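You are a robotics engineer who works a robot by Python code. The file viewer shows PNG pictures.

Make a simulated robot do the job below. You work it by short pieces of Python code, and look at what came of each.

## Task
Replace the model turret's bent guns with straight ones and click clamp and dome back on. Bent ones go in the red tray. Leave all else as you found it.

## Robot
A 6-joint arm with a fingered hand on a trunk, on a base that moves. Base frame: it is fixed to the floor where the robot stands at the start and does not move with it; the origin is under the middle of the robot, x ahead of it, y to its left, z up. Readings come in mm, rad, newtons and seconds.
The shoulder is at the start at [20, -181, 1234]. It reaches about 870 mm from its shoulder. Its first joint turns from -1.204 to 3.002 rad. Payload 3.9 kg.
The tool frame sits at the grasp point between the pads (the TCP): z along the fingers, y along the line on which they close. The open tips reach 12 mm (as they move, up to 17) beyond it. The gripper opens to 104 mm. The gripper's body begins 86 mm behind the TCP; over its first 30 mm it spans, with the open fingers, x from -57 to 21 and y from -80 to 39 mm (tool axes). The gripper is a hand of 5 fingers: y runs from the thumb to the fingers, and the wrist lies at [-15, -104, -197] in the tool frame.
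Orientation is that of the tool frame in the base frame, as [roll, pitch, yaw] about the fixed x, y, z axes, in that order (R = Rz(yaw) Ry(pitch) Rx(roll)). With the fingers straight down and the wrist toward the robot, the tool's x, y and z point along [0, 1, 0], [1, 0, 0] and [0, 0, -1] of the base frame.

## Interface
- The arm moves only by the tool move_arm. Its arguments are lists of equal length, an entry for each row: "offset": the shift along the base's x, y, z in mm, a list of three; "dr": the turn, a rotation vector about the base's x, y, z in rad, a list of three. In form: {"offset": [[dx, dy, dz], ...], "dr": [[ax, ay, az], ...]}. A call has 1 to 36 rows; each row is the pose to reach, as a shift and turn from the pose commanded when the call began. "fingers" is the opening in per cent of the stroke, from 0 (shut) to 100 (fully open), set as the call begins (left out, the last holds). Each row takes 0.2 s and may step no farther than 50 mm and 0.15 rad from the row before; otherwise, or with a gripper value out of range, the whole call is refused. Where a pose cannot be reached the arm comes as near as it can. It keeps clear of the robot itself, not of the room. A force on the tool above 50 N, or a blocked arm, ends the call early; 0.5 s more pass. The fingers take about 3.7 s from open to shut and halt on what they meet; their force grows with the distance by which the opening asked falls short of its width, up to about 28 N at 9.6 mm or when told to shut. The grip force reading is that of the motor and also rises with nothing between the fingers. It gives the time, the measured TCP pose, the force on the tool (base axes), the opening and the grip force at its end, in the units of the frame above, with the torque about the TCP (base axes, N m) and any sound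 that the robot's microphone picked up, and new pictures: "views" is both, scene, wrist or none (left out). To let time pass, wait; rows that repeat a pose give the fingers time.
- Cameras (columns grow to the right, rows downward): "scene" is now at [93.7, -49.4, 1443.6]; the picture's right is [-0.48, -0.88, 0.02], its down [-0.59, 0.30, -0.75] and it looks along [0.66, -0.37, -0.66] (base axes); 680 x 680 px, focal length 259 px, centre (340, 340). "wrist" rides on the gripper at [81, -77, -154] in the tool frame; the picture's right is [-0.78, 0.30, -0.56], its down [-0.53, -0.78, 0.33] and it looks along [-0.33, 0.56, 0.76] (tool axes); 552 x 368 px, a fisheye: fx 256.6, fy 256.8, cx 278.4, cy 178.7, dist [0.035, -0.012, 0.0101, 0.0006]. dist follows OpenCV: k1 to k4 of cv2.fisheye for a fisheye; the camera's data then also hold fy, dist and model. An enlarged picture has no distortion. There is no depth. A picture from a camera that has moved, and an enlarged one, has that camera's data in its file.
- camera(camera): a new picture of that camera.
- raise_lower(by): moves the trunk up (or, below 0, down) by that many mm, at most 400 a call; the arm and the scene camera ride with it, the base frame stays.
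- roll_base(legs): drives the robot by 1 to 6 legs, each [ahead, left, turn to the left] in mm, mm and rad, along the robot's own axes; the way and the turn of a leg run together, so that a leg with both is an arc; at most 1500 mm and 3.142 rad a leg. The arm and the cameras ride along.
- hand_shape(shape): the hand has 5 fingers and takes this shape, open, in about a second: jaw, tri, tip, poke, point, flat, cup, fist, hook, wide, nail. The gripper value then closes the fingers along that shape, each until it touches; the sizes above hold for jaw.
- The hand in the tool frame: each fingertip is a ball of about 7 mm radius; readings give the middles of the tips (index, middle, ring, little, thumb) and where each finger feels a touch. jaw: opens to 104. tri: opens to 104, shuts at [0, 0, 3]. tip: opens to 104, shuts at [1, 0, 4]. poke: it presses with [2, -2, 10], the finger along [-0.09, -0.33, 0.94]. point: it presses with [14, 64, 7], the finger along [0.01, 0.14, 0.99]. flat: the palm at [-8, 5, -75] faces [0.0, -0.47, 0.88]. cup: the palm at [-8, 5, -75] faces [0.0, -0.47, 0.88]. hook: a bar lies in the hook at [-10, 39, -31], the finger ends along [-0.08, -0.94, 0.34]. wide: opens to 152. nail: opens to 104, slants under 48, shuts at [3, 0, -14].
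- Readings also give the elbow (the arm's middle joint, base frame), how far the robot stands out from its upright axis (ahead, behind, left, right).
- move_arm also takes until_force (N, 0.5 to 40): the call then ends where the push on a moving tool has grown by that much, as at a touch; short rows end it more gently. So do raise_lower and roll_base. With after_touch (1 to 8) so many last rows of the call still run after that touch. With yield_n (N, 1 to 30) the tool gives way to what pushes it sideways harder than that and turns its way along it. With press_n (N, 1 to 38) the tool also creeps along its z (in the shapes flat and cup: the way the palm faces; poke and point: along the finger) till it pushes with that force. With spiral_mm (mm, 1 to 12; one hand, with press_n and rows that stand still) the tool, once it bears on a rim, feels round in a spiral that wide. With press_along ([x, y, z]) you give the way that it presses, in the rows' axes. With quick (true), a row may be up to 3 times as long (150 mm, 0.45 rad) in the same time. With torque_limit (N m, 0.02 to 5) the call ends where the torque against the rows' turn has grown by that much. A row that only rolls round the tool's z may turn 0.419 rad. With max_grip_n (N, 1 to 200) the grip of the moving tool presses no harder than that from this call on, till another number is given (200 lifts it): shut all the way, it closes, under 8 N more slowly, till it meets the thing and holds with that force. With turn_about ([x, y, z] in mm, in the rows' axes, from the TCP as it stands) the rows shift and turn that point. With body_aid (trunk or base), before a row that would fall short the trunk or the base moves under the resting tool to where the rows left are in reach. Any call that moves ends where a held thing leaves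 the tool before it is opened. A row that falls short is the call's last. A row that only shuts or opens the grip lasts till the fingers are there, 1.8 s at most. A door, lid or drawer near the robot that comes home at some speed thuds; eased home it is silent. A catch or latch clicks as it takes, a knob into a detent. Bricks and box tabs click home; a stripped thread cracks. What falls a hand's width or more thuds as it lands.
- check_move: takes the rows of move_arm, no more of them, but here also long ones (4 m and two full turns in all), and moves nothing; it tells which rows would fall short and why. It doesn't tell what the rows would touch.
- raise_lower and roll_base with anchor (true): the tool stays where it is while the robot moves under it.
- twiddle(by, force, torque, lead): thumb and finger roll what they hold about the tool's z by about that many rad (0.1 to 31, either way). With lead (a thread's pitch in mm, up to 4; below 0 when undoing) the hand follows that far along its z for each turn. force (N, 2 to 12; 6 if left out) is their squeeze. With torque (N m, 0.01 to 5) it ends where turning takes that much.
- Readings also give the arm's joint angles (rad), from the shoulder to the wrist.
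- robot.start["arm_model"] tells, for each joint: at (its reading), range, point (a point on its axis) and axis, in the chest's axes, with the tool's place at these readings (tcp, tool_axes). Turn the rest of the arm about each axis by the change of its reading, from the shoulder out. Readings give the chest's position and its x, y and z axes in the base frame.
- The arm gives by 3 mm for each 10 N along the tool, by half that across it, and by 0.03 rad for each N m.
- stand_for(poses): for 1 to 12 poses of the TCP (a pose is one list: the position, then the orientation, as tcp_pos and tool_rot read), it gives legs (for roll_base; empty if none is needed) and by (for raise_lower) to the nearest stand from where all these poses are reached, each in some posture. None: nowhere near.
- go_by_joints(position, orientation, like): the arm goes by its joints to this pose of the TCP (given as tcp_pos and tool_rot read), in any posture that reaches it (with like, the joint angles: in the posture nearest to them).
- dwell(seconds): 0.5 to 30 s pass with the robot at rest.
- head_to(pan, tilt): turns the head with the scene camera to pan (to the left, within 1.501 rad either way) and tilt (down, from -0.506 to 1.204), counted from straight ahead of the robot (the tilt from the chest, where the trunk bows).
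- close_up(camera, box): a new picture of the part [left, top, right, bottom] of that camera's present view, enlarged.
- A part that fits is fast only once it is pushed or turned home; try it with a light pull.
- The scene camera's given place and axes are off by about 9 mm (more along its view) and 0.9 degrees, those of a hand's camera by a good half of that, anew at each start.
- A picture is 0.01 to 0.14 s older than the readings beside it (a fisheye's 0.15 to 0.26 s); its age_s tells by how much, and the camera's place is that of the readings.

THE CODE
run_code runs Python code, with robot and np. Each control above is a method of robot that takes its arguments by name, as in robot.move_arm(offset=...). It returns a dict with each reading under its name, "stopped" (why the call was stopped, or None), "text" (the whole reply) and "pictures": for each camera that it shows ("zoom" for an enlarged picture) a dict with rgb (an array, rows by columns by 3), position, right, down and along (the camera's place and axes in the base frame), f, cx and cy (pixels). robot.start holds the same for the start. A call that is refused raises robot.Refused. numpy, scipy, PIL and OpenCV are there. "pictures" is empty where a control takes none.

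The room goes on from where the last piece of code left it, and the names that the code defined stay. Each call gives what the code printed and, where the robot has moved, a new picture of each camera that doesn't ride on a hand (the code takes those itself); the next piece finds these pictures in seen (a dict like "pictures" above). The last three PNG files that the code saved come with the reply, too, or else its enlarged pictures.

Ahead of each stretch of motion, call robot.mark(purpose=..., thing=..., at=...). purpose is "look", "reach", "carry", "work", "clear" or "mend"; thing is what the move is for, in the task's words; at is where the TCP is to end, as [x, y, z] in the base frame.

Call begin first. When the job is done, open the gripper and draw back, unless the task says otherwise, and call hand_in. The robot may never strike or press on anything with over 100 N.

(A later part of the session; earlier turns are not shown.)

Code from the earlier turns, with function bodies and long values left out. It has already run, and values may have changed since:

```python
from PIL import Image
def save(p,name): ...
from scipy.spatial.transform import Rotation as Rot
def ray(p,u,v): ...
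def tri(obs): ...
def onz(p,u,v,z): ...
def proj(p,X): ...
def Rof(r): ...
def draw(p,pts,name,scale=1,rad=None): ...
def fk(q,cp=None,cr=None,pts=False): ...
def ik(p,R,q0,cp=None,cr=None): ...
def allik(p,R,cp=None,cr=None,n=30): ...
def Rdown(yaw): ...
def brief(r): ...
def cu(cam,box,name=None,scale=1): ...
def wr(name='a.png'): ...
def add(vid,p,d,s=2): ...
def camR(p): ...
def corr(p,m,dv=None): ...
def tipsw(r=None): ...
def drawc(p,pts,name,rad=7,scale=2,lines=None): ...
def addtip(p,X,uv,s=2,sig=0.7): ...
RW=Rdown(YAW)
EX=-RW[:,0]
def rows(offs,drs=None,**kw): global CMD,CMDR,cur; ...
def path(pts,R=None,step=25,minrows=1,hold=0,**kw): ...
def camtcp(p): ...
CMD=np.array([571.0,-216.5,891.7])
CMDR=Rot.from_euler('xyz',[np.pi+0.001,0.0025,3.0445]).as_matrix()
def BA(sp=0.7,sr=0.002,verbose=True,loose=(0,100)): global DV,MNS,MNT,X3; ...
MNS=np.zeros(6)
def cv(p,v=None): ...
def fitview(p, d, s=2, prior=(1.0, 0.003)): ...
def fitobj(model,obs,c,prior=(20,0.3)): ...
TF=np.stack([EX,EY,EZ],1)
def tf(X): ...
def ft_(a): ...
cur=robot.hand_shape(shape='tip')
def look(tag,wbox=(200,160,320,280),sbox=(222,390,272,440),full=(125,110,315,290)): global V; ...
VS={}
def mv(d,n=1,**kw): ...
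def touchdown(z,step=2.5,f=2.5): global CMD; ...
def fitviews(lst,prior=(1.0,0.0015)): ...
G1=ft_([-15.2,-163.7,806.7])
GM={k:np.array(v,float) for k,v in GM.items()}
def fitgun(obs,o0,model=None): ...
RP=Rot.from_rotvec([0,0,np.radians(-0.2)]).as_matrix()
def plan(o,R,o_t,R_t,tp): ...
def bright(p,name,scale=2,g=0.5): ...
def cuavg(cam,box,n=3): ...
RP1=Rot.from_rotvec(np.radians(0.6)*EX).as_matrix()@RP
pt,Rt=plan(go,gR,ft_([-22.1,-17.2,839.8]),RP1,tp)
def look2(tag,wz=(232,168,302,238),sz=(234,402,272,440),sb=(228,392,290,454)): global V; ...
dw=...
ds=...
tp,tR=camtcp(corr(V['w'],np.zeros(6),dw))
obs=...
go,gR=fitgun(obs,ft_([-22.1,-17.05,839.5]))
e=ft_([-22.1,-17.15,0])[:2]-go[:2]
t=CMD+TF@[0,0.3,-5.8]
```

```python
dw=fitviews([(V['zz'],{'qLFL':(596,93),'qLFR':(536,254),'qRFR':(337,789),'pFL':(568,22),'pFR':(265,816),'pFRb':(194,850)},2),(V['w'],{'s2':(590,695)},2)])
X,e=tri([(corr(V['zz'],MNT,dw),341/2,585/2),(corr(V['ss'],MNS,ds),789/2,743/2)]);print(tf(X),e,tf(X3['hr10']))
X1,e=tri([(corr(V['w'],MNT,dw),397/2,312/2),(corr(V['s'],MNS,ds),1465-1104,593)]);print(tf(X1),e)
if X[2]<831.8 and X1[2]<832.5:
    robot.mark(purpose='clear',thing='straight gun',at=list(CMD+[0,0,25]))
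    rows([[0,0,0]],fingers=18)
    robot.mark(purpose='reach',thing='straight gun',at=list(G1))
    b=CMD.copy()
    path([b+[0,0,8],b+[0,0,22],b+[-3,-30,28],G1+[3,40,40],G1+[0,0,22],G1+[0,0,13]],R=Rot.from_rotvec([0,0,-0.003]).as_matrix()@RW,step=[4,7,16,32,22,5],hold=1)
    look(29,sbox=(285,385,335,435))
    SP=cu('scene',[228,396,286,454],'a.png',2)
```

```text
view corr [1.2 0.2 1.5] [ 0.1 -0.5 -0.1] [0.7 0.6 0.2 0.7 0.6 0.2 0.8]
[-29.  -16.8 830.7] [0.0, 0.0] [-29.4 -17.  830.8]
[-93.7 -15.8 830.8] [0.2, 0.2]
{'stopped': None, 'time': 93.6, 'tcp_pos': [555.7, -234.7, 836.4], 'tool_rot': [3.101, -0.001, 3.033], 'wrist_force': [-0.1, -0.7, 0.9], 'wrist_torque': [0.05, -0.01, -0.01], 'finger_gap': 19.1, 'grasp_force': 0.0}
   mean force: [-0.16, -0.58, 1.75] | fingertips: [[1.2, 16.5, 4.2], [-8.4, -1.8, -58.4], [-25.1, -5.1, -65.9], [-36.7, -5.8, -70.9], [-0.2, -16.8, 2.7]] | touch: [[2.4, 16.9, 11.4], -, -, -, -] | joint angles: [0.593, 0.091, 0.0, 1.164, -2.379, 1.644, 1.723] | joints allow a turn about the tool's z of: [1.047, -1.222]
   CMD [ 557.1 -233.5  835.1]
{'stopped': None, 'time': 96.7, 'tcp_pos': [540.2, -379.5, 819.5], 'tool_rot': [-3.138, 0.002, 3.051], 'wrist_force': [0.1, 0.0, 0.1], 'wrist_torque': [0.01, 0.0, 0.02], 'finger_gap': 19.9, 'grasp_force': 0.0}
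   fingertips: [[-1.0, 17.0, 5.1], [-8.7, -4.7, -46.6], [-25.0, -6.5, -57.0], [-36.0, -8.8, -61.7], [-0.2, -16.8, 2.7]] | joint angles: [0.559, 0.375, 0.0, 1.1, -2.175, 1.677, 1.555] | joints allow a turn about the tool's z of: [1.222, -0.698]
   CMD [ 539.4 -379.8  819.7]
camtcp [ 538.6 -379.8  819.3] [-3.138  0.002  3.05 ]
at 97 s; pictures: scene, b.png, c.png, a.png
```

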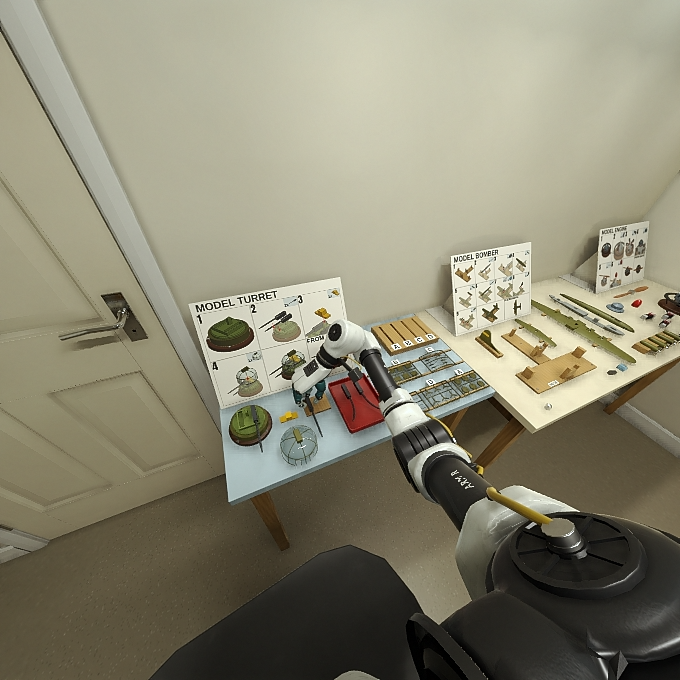

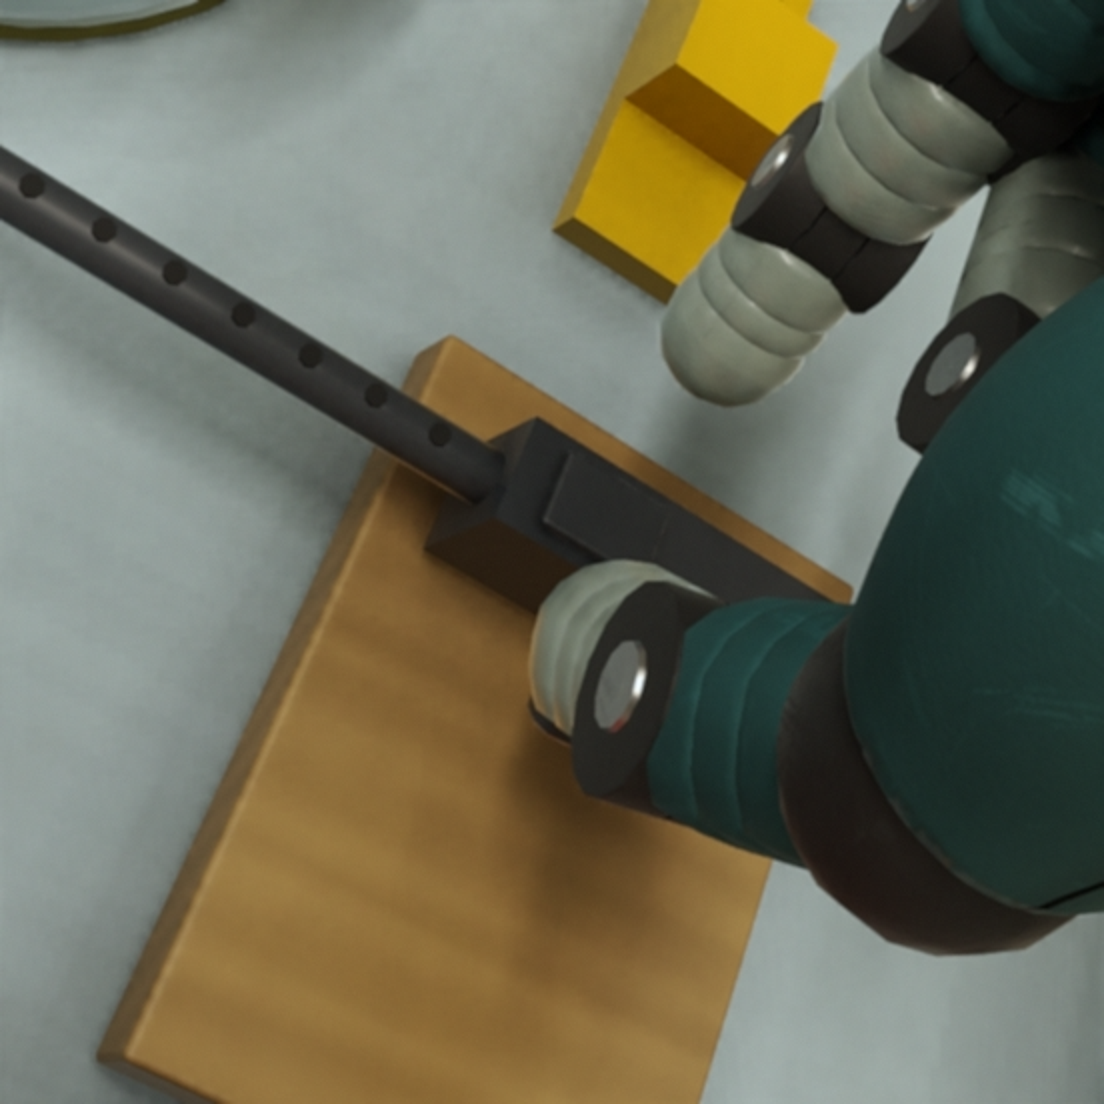

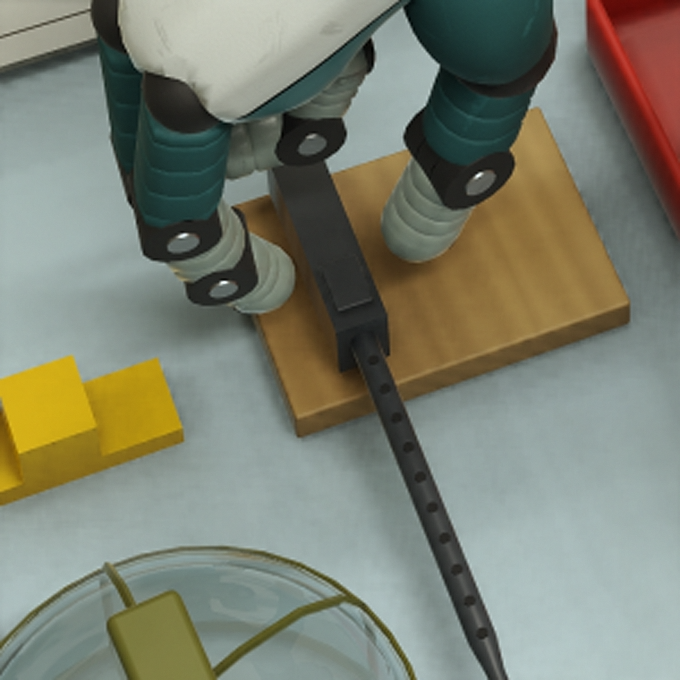

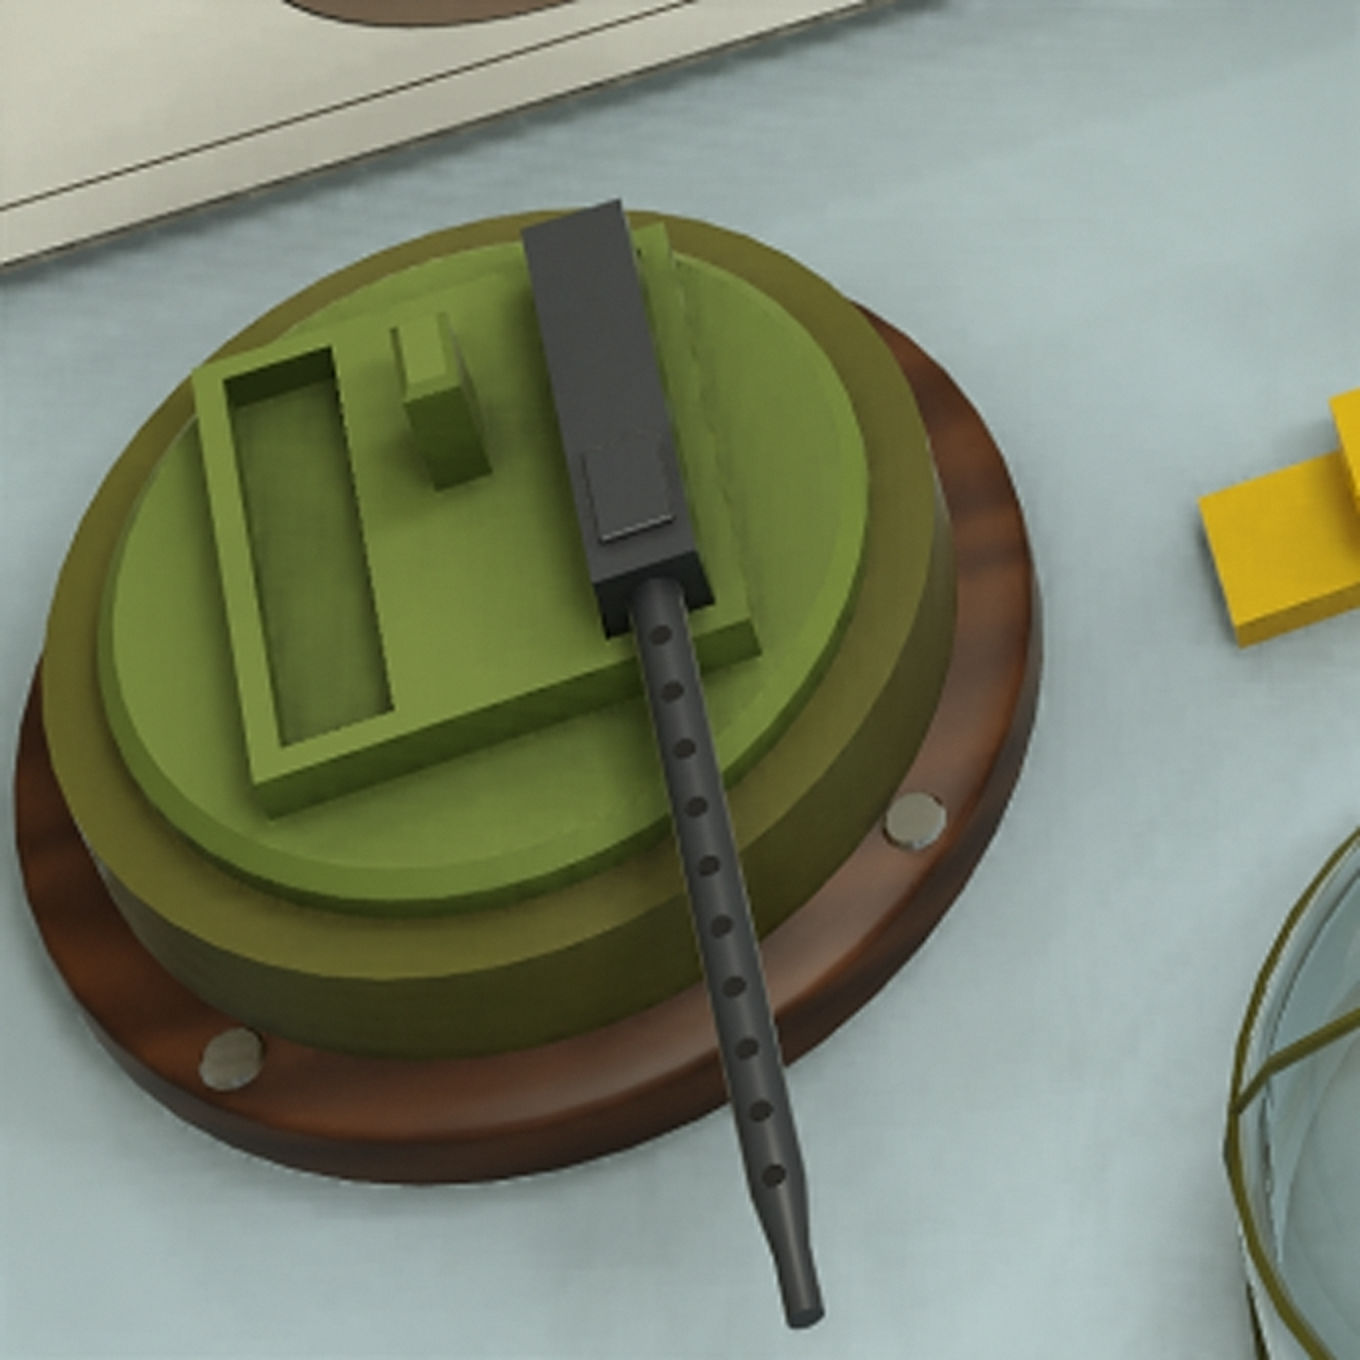

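```python
dw=fitviews([(V['z'],{'g1FL':(538,416),'g1FR':(495,519),'blkFL':(451,335)},2)])
tp,tR=camtcp(corr(V['w'],np.zeros(6),dw));print(tf(tp),tf(CMD));err=tp-CMD
tgt=G1-err*[1,1,0.5]+[0,0,0.1]
robot.mark(purpose='reach',thing='straight gun',at=list(tgt))
path([tgt+[0,0,6],tgt],step=[5,3],until_force=4)
if not cur['stopped']:
    rows([[0,0,0]],fingers=0,max_grip_n=10)
    robot.mark(purpose='carry',thing='straight gun',at=list(ft_([-11.3,17.2,836])))
    b=CMD.copy()
    path([b+[0,0,8],b+[0,0,24]],step=[4,8])
    look(30,sbox=(283,385,338,440))
```

```text
view corr [0.4 0.8 0.9] [ 0.6 -0.2  0.2] [0.8 0.5 1. ]
[ -15.6 -162.9  820.2] [ -15.2 -163.7  819.7]
{'stopped': None, 'time': 97.8, 'tcp_pos': [539.5, -381.2, 807.9], 'tool_rot': [-3.138, 0.002, 3.051], 'wrist_force': [0.3, 0.6, 0.3], 'wrist_torque': [0.01, -0.01, 0.04], 'finger_gap': 19.9, 'grasp_force': 0.1}
   fingertips: [[-1.0, 17.0, 5.1], [-8.7, -4.7, -46.6], [-25.0, -6.5, -57.0], [-36.0, -8.8, -61.7], [-0.2, -16.8, 2.7]] | joint angles: [0.555, 0.37, 0.0, 1.065, -2.18, 1.655, 1.525] | joints allow a turn about the tool's z of: [1.222, -0.873]
   CMD [ 539.7 -380.7  806.6]
{'stopped': None, 'time': 99.4, 'tcp_pos': [539.6, -381.3, 808.1], 'tool_rot': [-3.138, 0.002, 3.051], 'wrist_force': [0.1, -0.4, 0.5], 'wrist_torque': [0.01, 0.0, 0.0], 'finger_gap': 9.5, 'grasp_force': 9.7}
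   mean force: [-0.16, -0.01, 0.02] | fingertips: [[1.2, 10.9, 2.7], [-9.4, -2.7, -54.3], [-24.6, -7.2, -61.2], [-36.5, -8.3, -67.3], [-0.1, -10.9, 3.3]] | touch: [[1.2, 5.8, 2.8], -, -, -, [-0.3, -5.2, 2.8]] | joint angles: [0.555, 0.37, 0.0, 1.066, -2.18, 1.653, 1.527] | joints allow a turn about the tool's z of: [1.222, -0.873]
   CMD [ 539.7 -380.7  806.6]
{'stopped': None, 'time': 100.7, 'tcp_pos': [540.9, -382.2, 830.9], 'tool_rot': [-3.136, 0.002, 3.05], 'wrist_force': [0.9, 0.3, -0.6], 'wrist_torque': [-0.02, -0.02, -0.02], 'finger_gap': 9.5, 'grasp_force': 10.4}
   fingertips: [[1.2, 10.9, 2.7], [-9.4, -2.3, -57.6], [-25.1, -5.3, -65.4], [-36.9, -5.8, -71.0], [-0.1, -10.9, 3.3]] | touch: [[1.5, 5.3, 3.0], -, -, -, [-0.5, -5.4, 2.4]] | joint angles: [0.567, 0.382, 0.0, 1.119, -2.168, 1.696, 1.574] | joints allow a turn about the tool's z of: [1.222, -0.698]
   CMD [ 539.7 -380.7  830.6]
camtcp [ 540.1 -381.7  830. ] [-3.138  0.003  3.049]
at 101 s; pictures: scene, a.png, b.png, c.png
```

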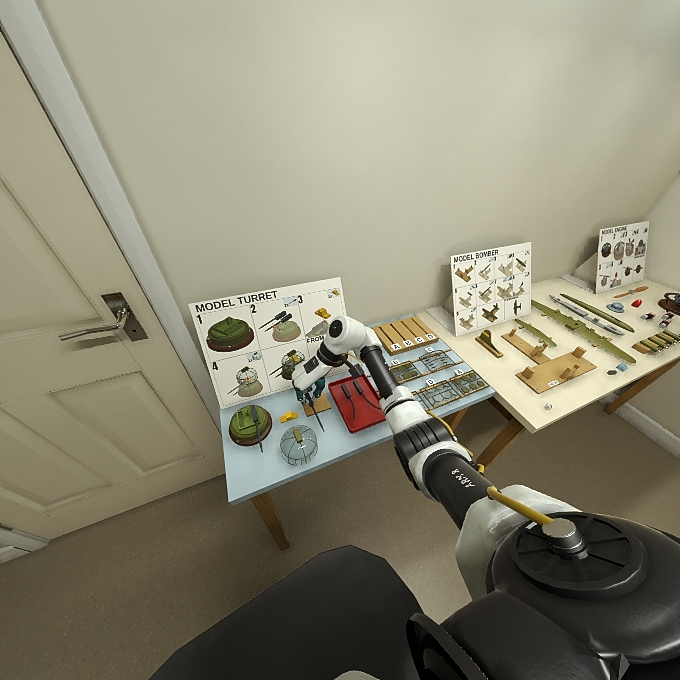

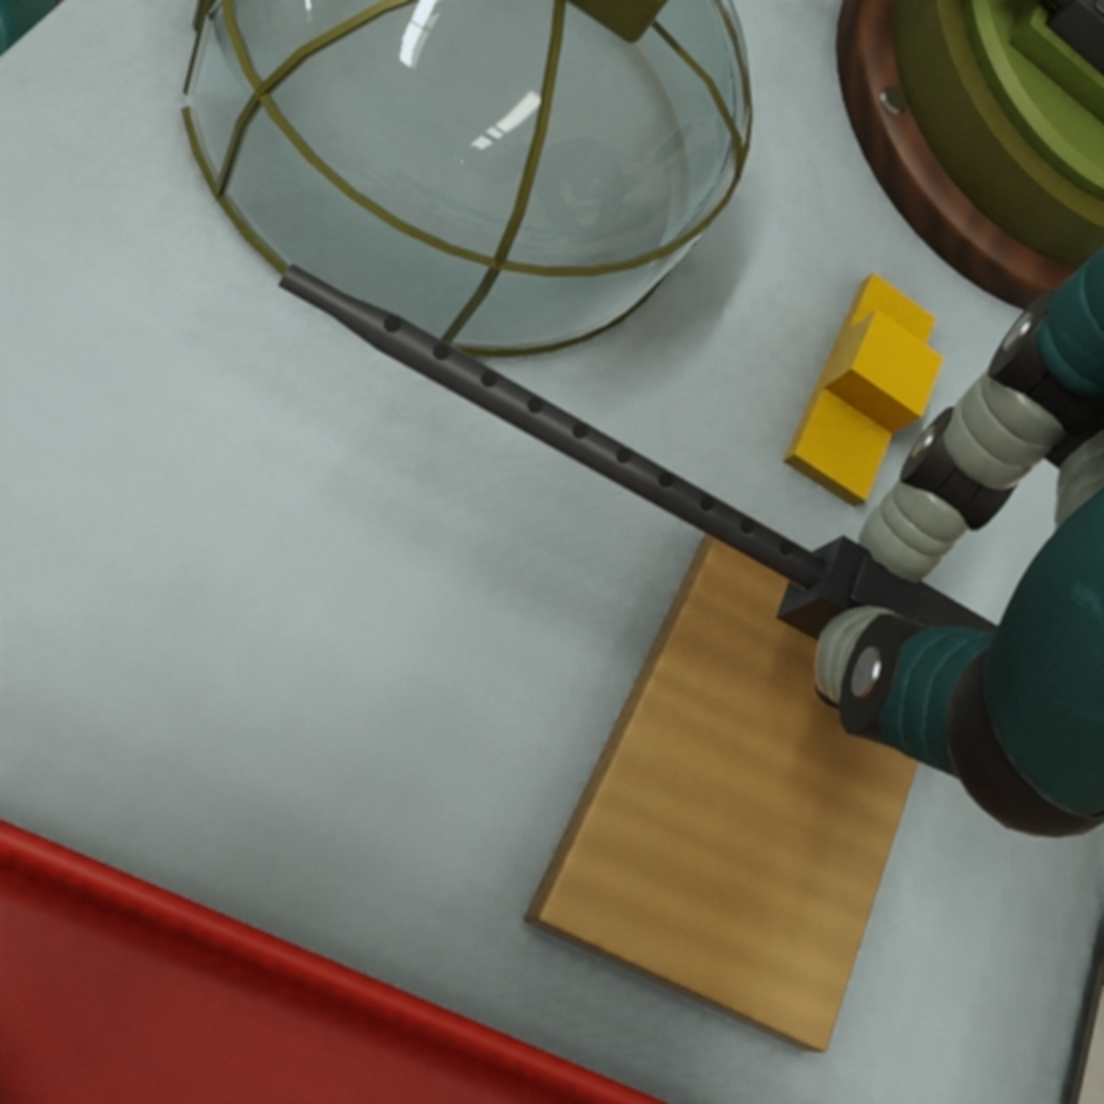

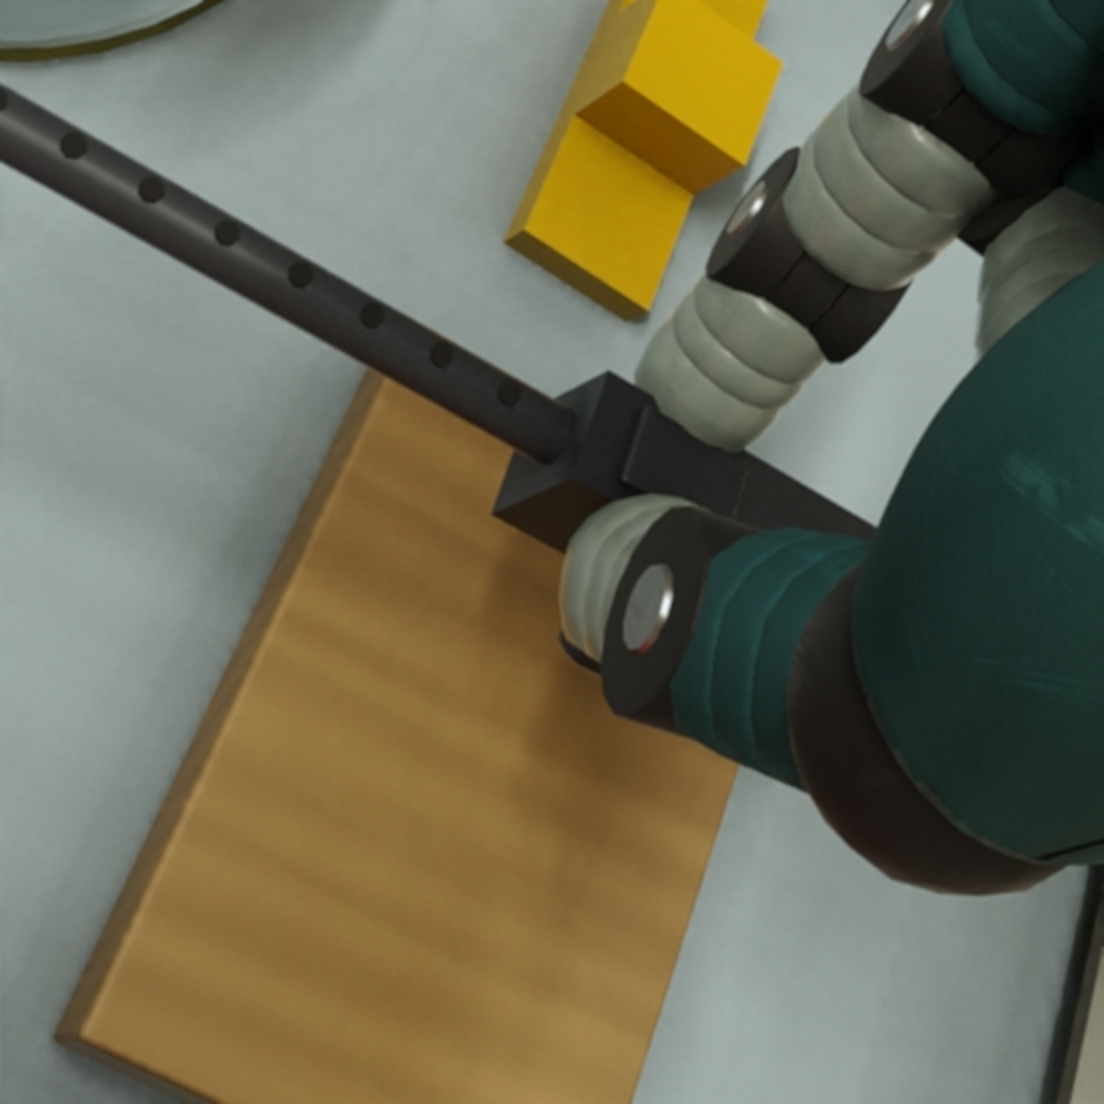

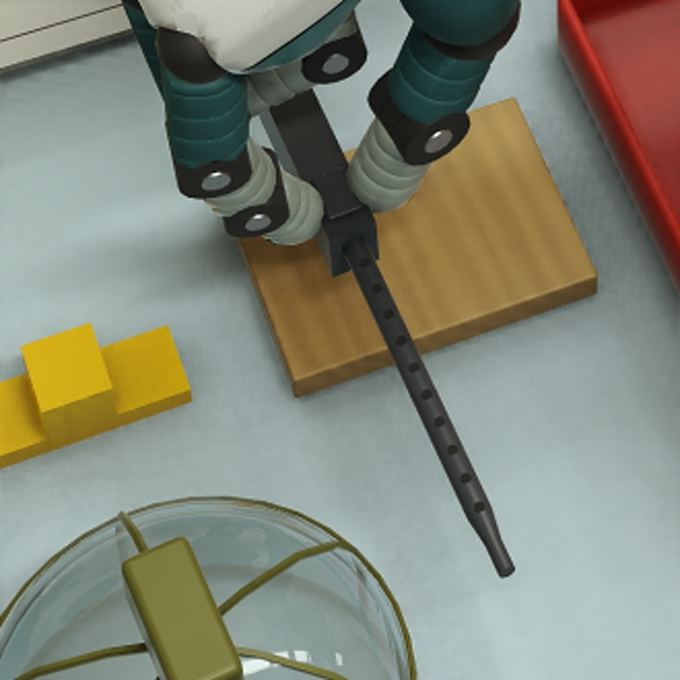

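```python
dw=fitviews([(V['w'],{'blkFR':(541,917),'blkBR':(829,1047),'s2':(893,99)},2)])
ds=fitviews([(V['s'],{'blkFL':(292,380),'blkFR':(598,273),'blkBR':(515,96)},1)])
tp,tR=camtcp(corr(V['w'],np.zeros(6),dw));print(tf(tp),tf(CMD))
go,gR=fitgun([(corr(V['z'],MNT,dw),{'FL':(609,371),'FR':(575,478),'FRb':(492,514),'h10':(509,393),'h9':(441,354),'h6':(226,233)},2),(corr(V['w'],MNT,dw),{'tip':(286,275),'h1':(392,323)},2),(corr(V['s'],MNS,ds),{'tip':(507,572),'h1':(479,507),'h10':(365,263),'h9':(377,289),'FLb':(334,277),'FRb':(379,256)},1)],tp+TF@[-10.3,-0.5,-2])
print('origin rel tcp',(go-tp)@TF)
rv=np.degrees(Rot.from_matrix(gR).as_rotvec()@TF)
RPL=Rot.from_rotvec(np.radians(-1.5)*EX).as_matrix()@RP
pt,Rt=plan(go,gR,ft_([-22.0,17.3,841.3]),RPL,tp);pt=pt-(CMD-tp)*[0.5,0.5,1]-[0,0,0.3];print(tf(pt),np.degrees(Rot.from_matrix(Rt@CMDR.T).as_rotvec()))
if np.abs(rv).max()<8:
    b=CMD.copy()
    path([b+[0,0,30],b+[4,28,49],pt+[-4,-45,35],pt+[0,-8,27],pt+[0,0,14],pt],R=Rt,step=[12,18,32,20,8,4],hold=2)
    look2(31,sz=(227,404,265,442),sb=(220,394,284,458))
```

```text
view corr [-0.3 -0.4  1.1] [ 1.2  0.5 -1.1] [1.5 2.7 0.9]
view corr [-0.1 -0.  -0.1] [ 0.   0.3 -0.1] [0.6 0.7 0.1]
[ -14.6 -165.9  831.1] [ -14.8 -164.5  830.6]
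obj shift [ 0.2  1.4 -1.9] rot deg [-1.4  0.1  2.1] [0.3 0.5 0.2 0.2 0.1 0.1 0.6 0.3 0.2 0.1 0.2 0.3 0.3 0.4]
origin [ -24.8 -164.9  827.2] rot (turret axes) deg [-1.41 -0.08  2.07]
origin rel tcp [-10.203   0.965  -3.925]
[-12.   16.6 844.9] [-0.085  0.056 -2.268]
{'stopped': None, 'time': 104.5, 'tcp_pos': [558.4, -201.2, 845.4], 'tool_rot': [-3.141, 0.0, 3.01], 'wrist_force': [0.0, 0.8, -0.6], 'wrist_torque': [-0.01, 0.03, -0.02], 'finger_gap': 9.9, 'grasp_force': 10.0}
   mean force: [0.02, 0.17, -0.23] | fingertips: [[1.2, 10.9, 2.7], [-9.4, -2.3, -57.6], [-25.1, -3.9, -66.6], [-36.9, -5.8, -71.0], [1.6, -9.5, 1.7]] | touch: [[1.1, 6.5, 2.8], -, -, -, [0.3, -4.6, 3.5]] | joint angles: [0.606, 0.009, 0.0, 1.206, -2.492, 1.656, 1.796] | joints allow a turn about the tool's z of: [0.698, -1.222]
   CMD [ 559.2 -200.6  844.9]
at 105 s; pictures: scene, a.png, b.png, c.png
```

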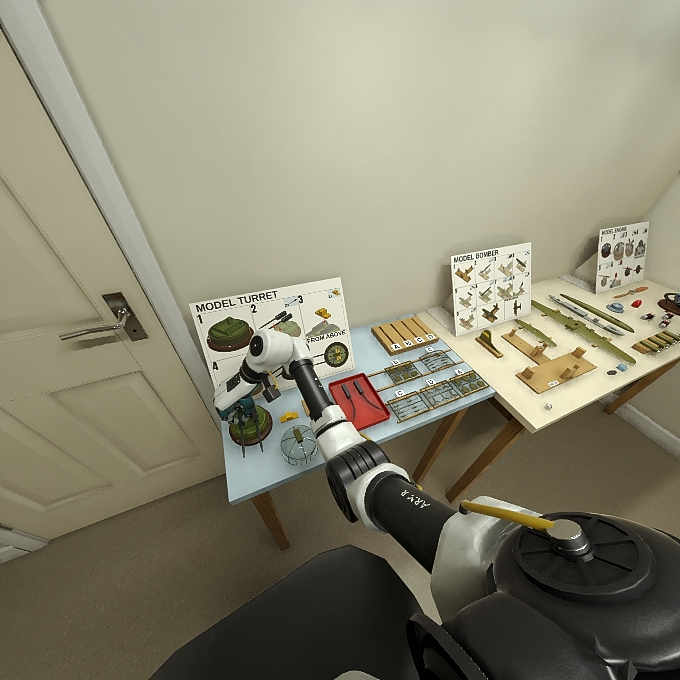

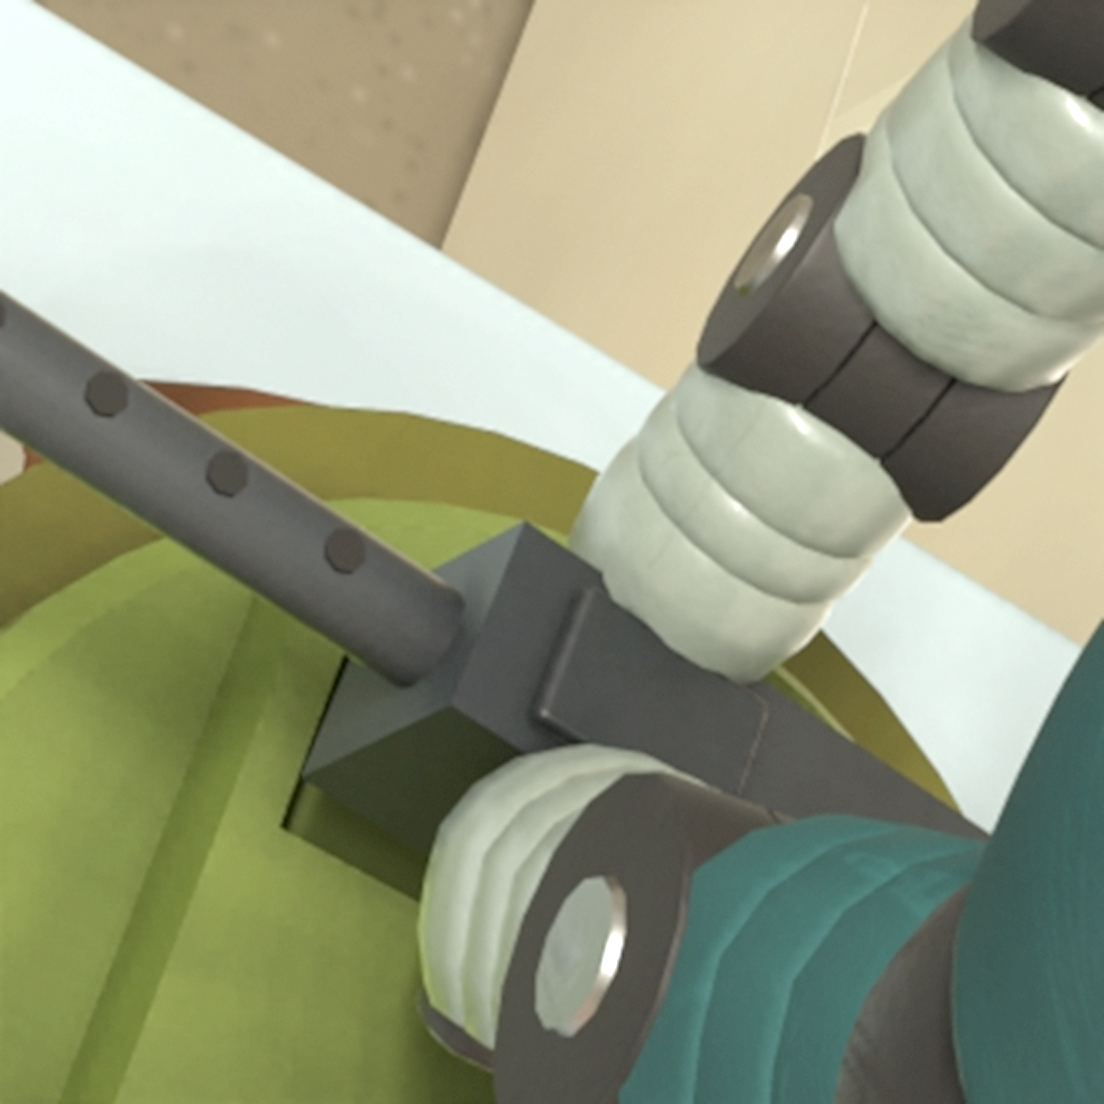

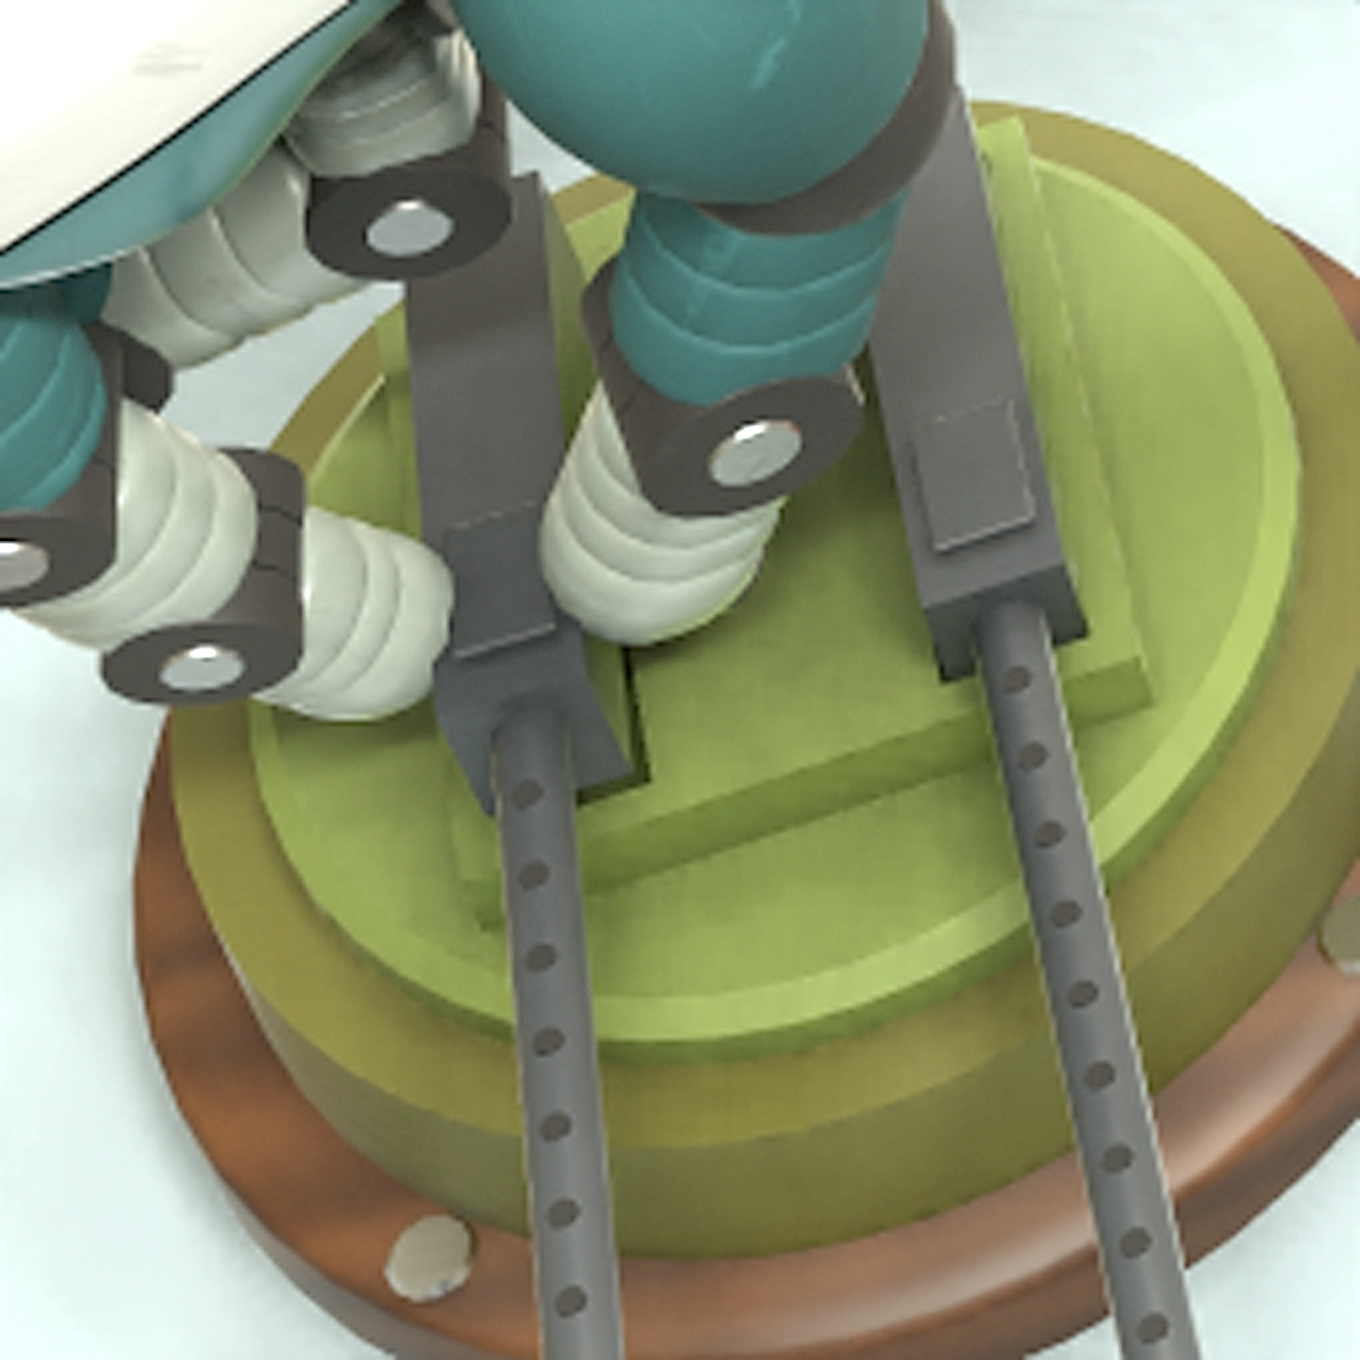

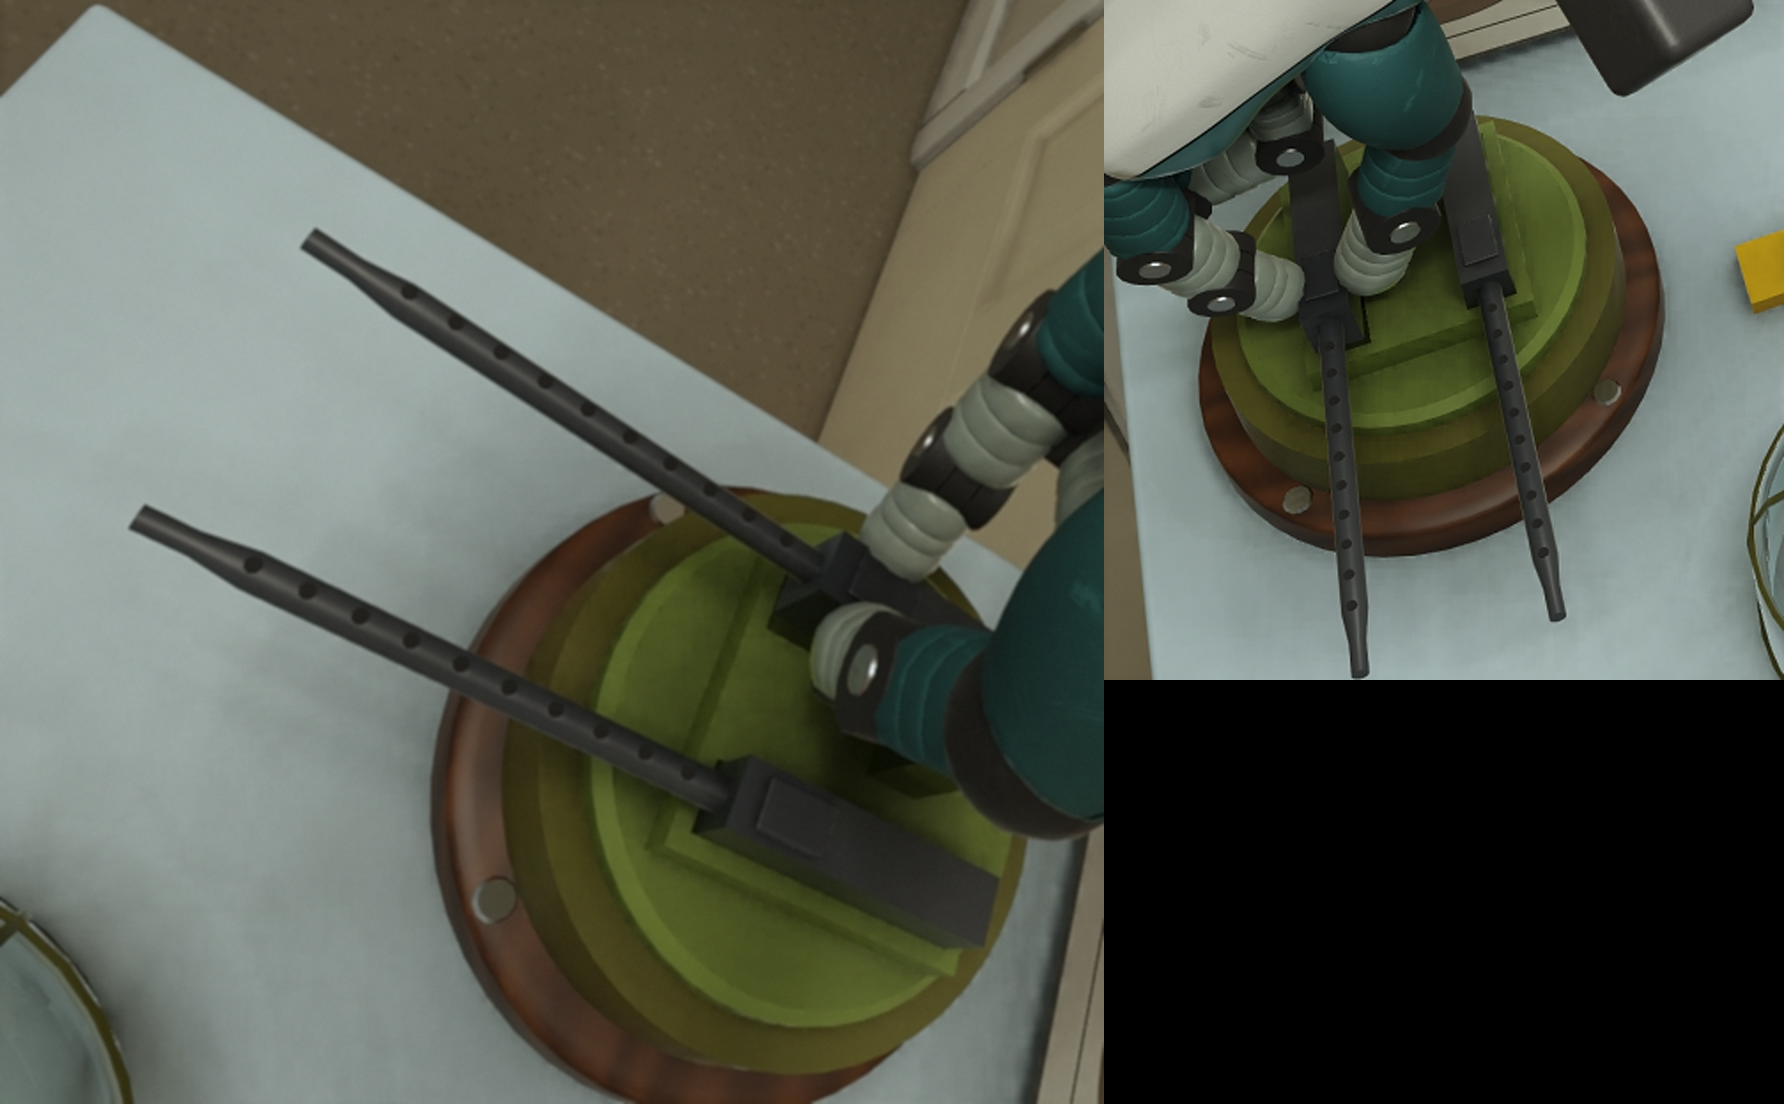

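```python
dw=fitviews([(V['zz'],{'qLFR':(282,827)},2),(V['w'],{'s2':(494,900),'qRFR':(691,831),'pFRb':(644,846),'pFR':(665,841),'qRBR':(951,948)},2)])
ds=fitviews([(V['ss'],{'qLFR':(651,780),'qRFL':(942,683),'qRFR':(1088,634),'pFL':(461,881),'s1':(429,1257),'pBR':(1018,117)},2)])
tp,tR=camtcp(corr(V['w'],np.zeros(6),dw));print(tf(tp),tf(CMD))
obs=[(corr(V['zz'],MNT,dw),{'FL':(525,522),'FR':(453,708),'FRb':(302,777),'h10':(345,551),'h9':(226,473),'h8':(106,394)},2),(corr(V['w'],MNT,dw),{'tip':(308,237),'h1':(409,291)},2),(corr(V['ss'],MNS,ds),{'h10':(526,794),'h9':(533,874),'h8':(540,956),'h4':(571,1301),'FRb':(632,768),'BR':(537,173),'FL':(437,714)},2),(corr(V['s'],MNS,ds),{'tip':(1360-1104,674),'h1':(1352-1104,605)},1)]
go,gR=fitgun(obs,ft_([-22.1,17.05,841.5]))
print({k:tf(go+gR@TF@GM[k]) for k in ('FRb','FLb','BL','BR')})
```

```text
view corr [0.4 0.8 0.1] [0.9 0.7 0. ] [3.7 0.7 0.8 1.6 2.7 2.7]
view corr [-0.1 -0.1  0. ] [-0.1  0.1 -0.1] [0.1 0.3 0.4 0.3 0.3 0.3]
[-12.3  16.3 844.5] [-12.   16.6 844.9]
obj shift [-1.   1.   0.4] rot deg [-1.9  0.9 -3.7] [0.2 0.3 0.2 0.1 0.1 0.1 0.4 0.1 0.2 0.2 0.2 0.  0.3 0.3 0.2 0.3 0. ]
origin [-23.1  18.  841.9] rot (turret axes) deg [-1.98  0.75 -3.73]
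{'FRb': array([-23.7,  12. , 827.6]), 'FLb': array([-23. ,  23. , 827.2]), 'BL': array([ 25.1,  20.3, 841.2]), 'BR': array([ 24.4,   9.4, 841.5])}
at 105 s; pictures: none, as the robot has not moved
```

```python
RPL=Rot.from_rotvec(np.radians(-1.2)*EX).as_matrix()@RP
pt,Rt=plan(go,gR,ft_([-22.05,17.3,839.9]),RPL,tp);print(tf(pt))
path([pt],R=Rt,minrows=3,hold=2)
look2(32,wz=(205,178,315,288),sz=(227,404,265,442),sb=(220,394,286,460))
```

```text
[-10.8  16.6 843. ]
{'stopped': None, 'time': 105.6, 'tcp_pos': [560.1, -200.2, 843.6], 'tool_rot': [3.129, 0.009, 3.067], 'wrist_force': [0.4, 0.7, 0.0], 'wrist_torque': [0.01, 0.03, -0.04], 'finger_gap': 9.9, 'grasp_force': 10.1}
   mean force: [0.31, 0.05, 0.12] | fingertips: [[1.2, 10.9, 2.7], [-9.4, -2.3, -57.6], [-25.1, -3.9, -66.6], [-36.9, -5.8, -71.0], [1.6, -9.5, 1.7]] | touch: [[1.1, 6.4, 2.6], -, -, -, [0.9, -5.5, 3.2]] | joint angles: [0.618, 0.01, 0.0, 1.171, -2.475, 1.663, 1.73] | joints allow a turn about the tool's z of: [0.873, -1.047]
   CMD [ 560.4 -200.7  843. ]
at 106 s; pictures: scene, a.png, b.png, c.png
```

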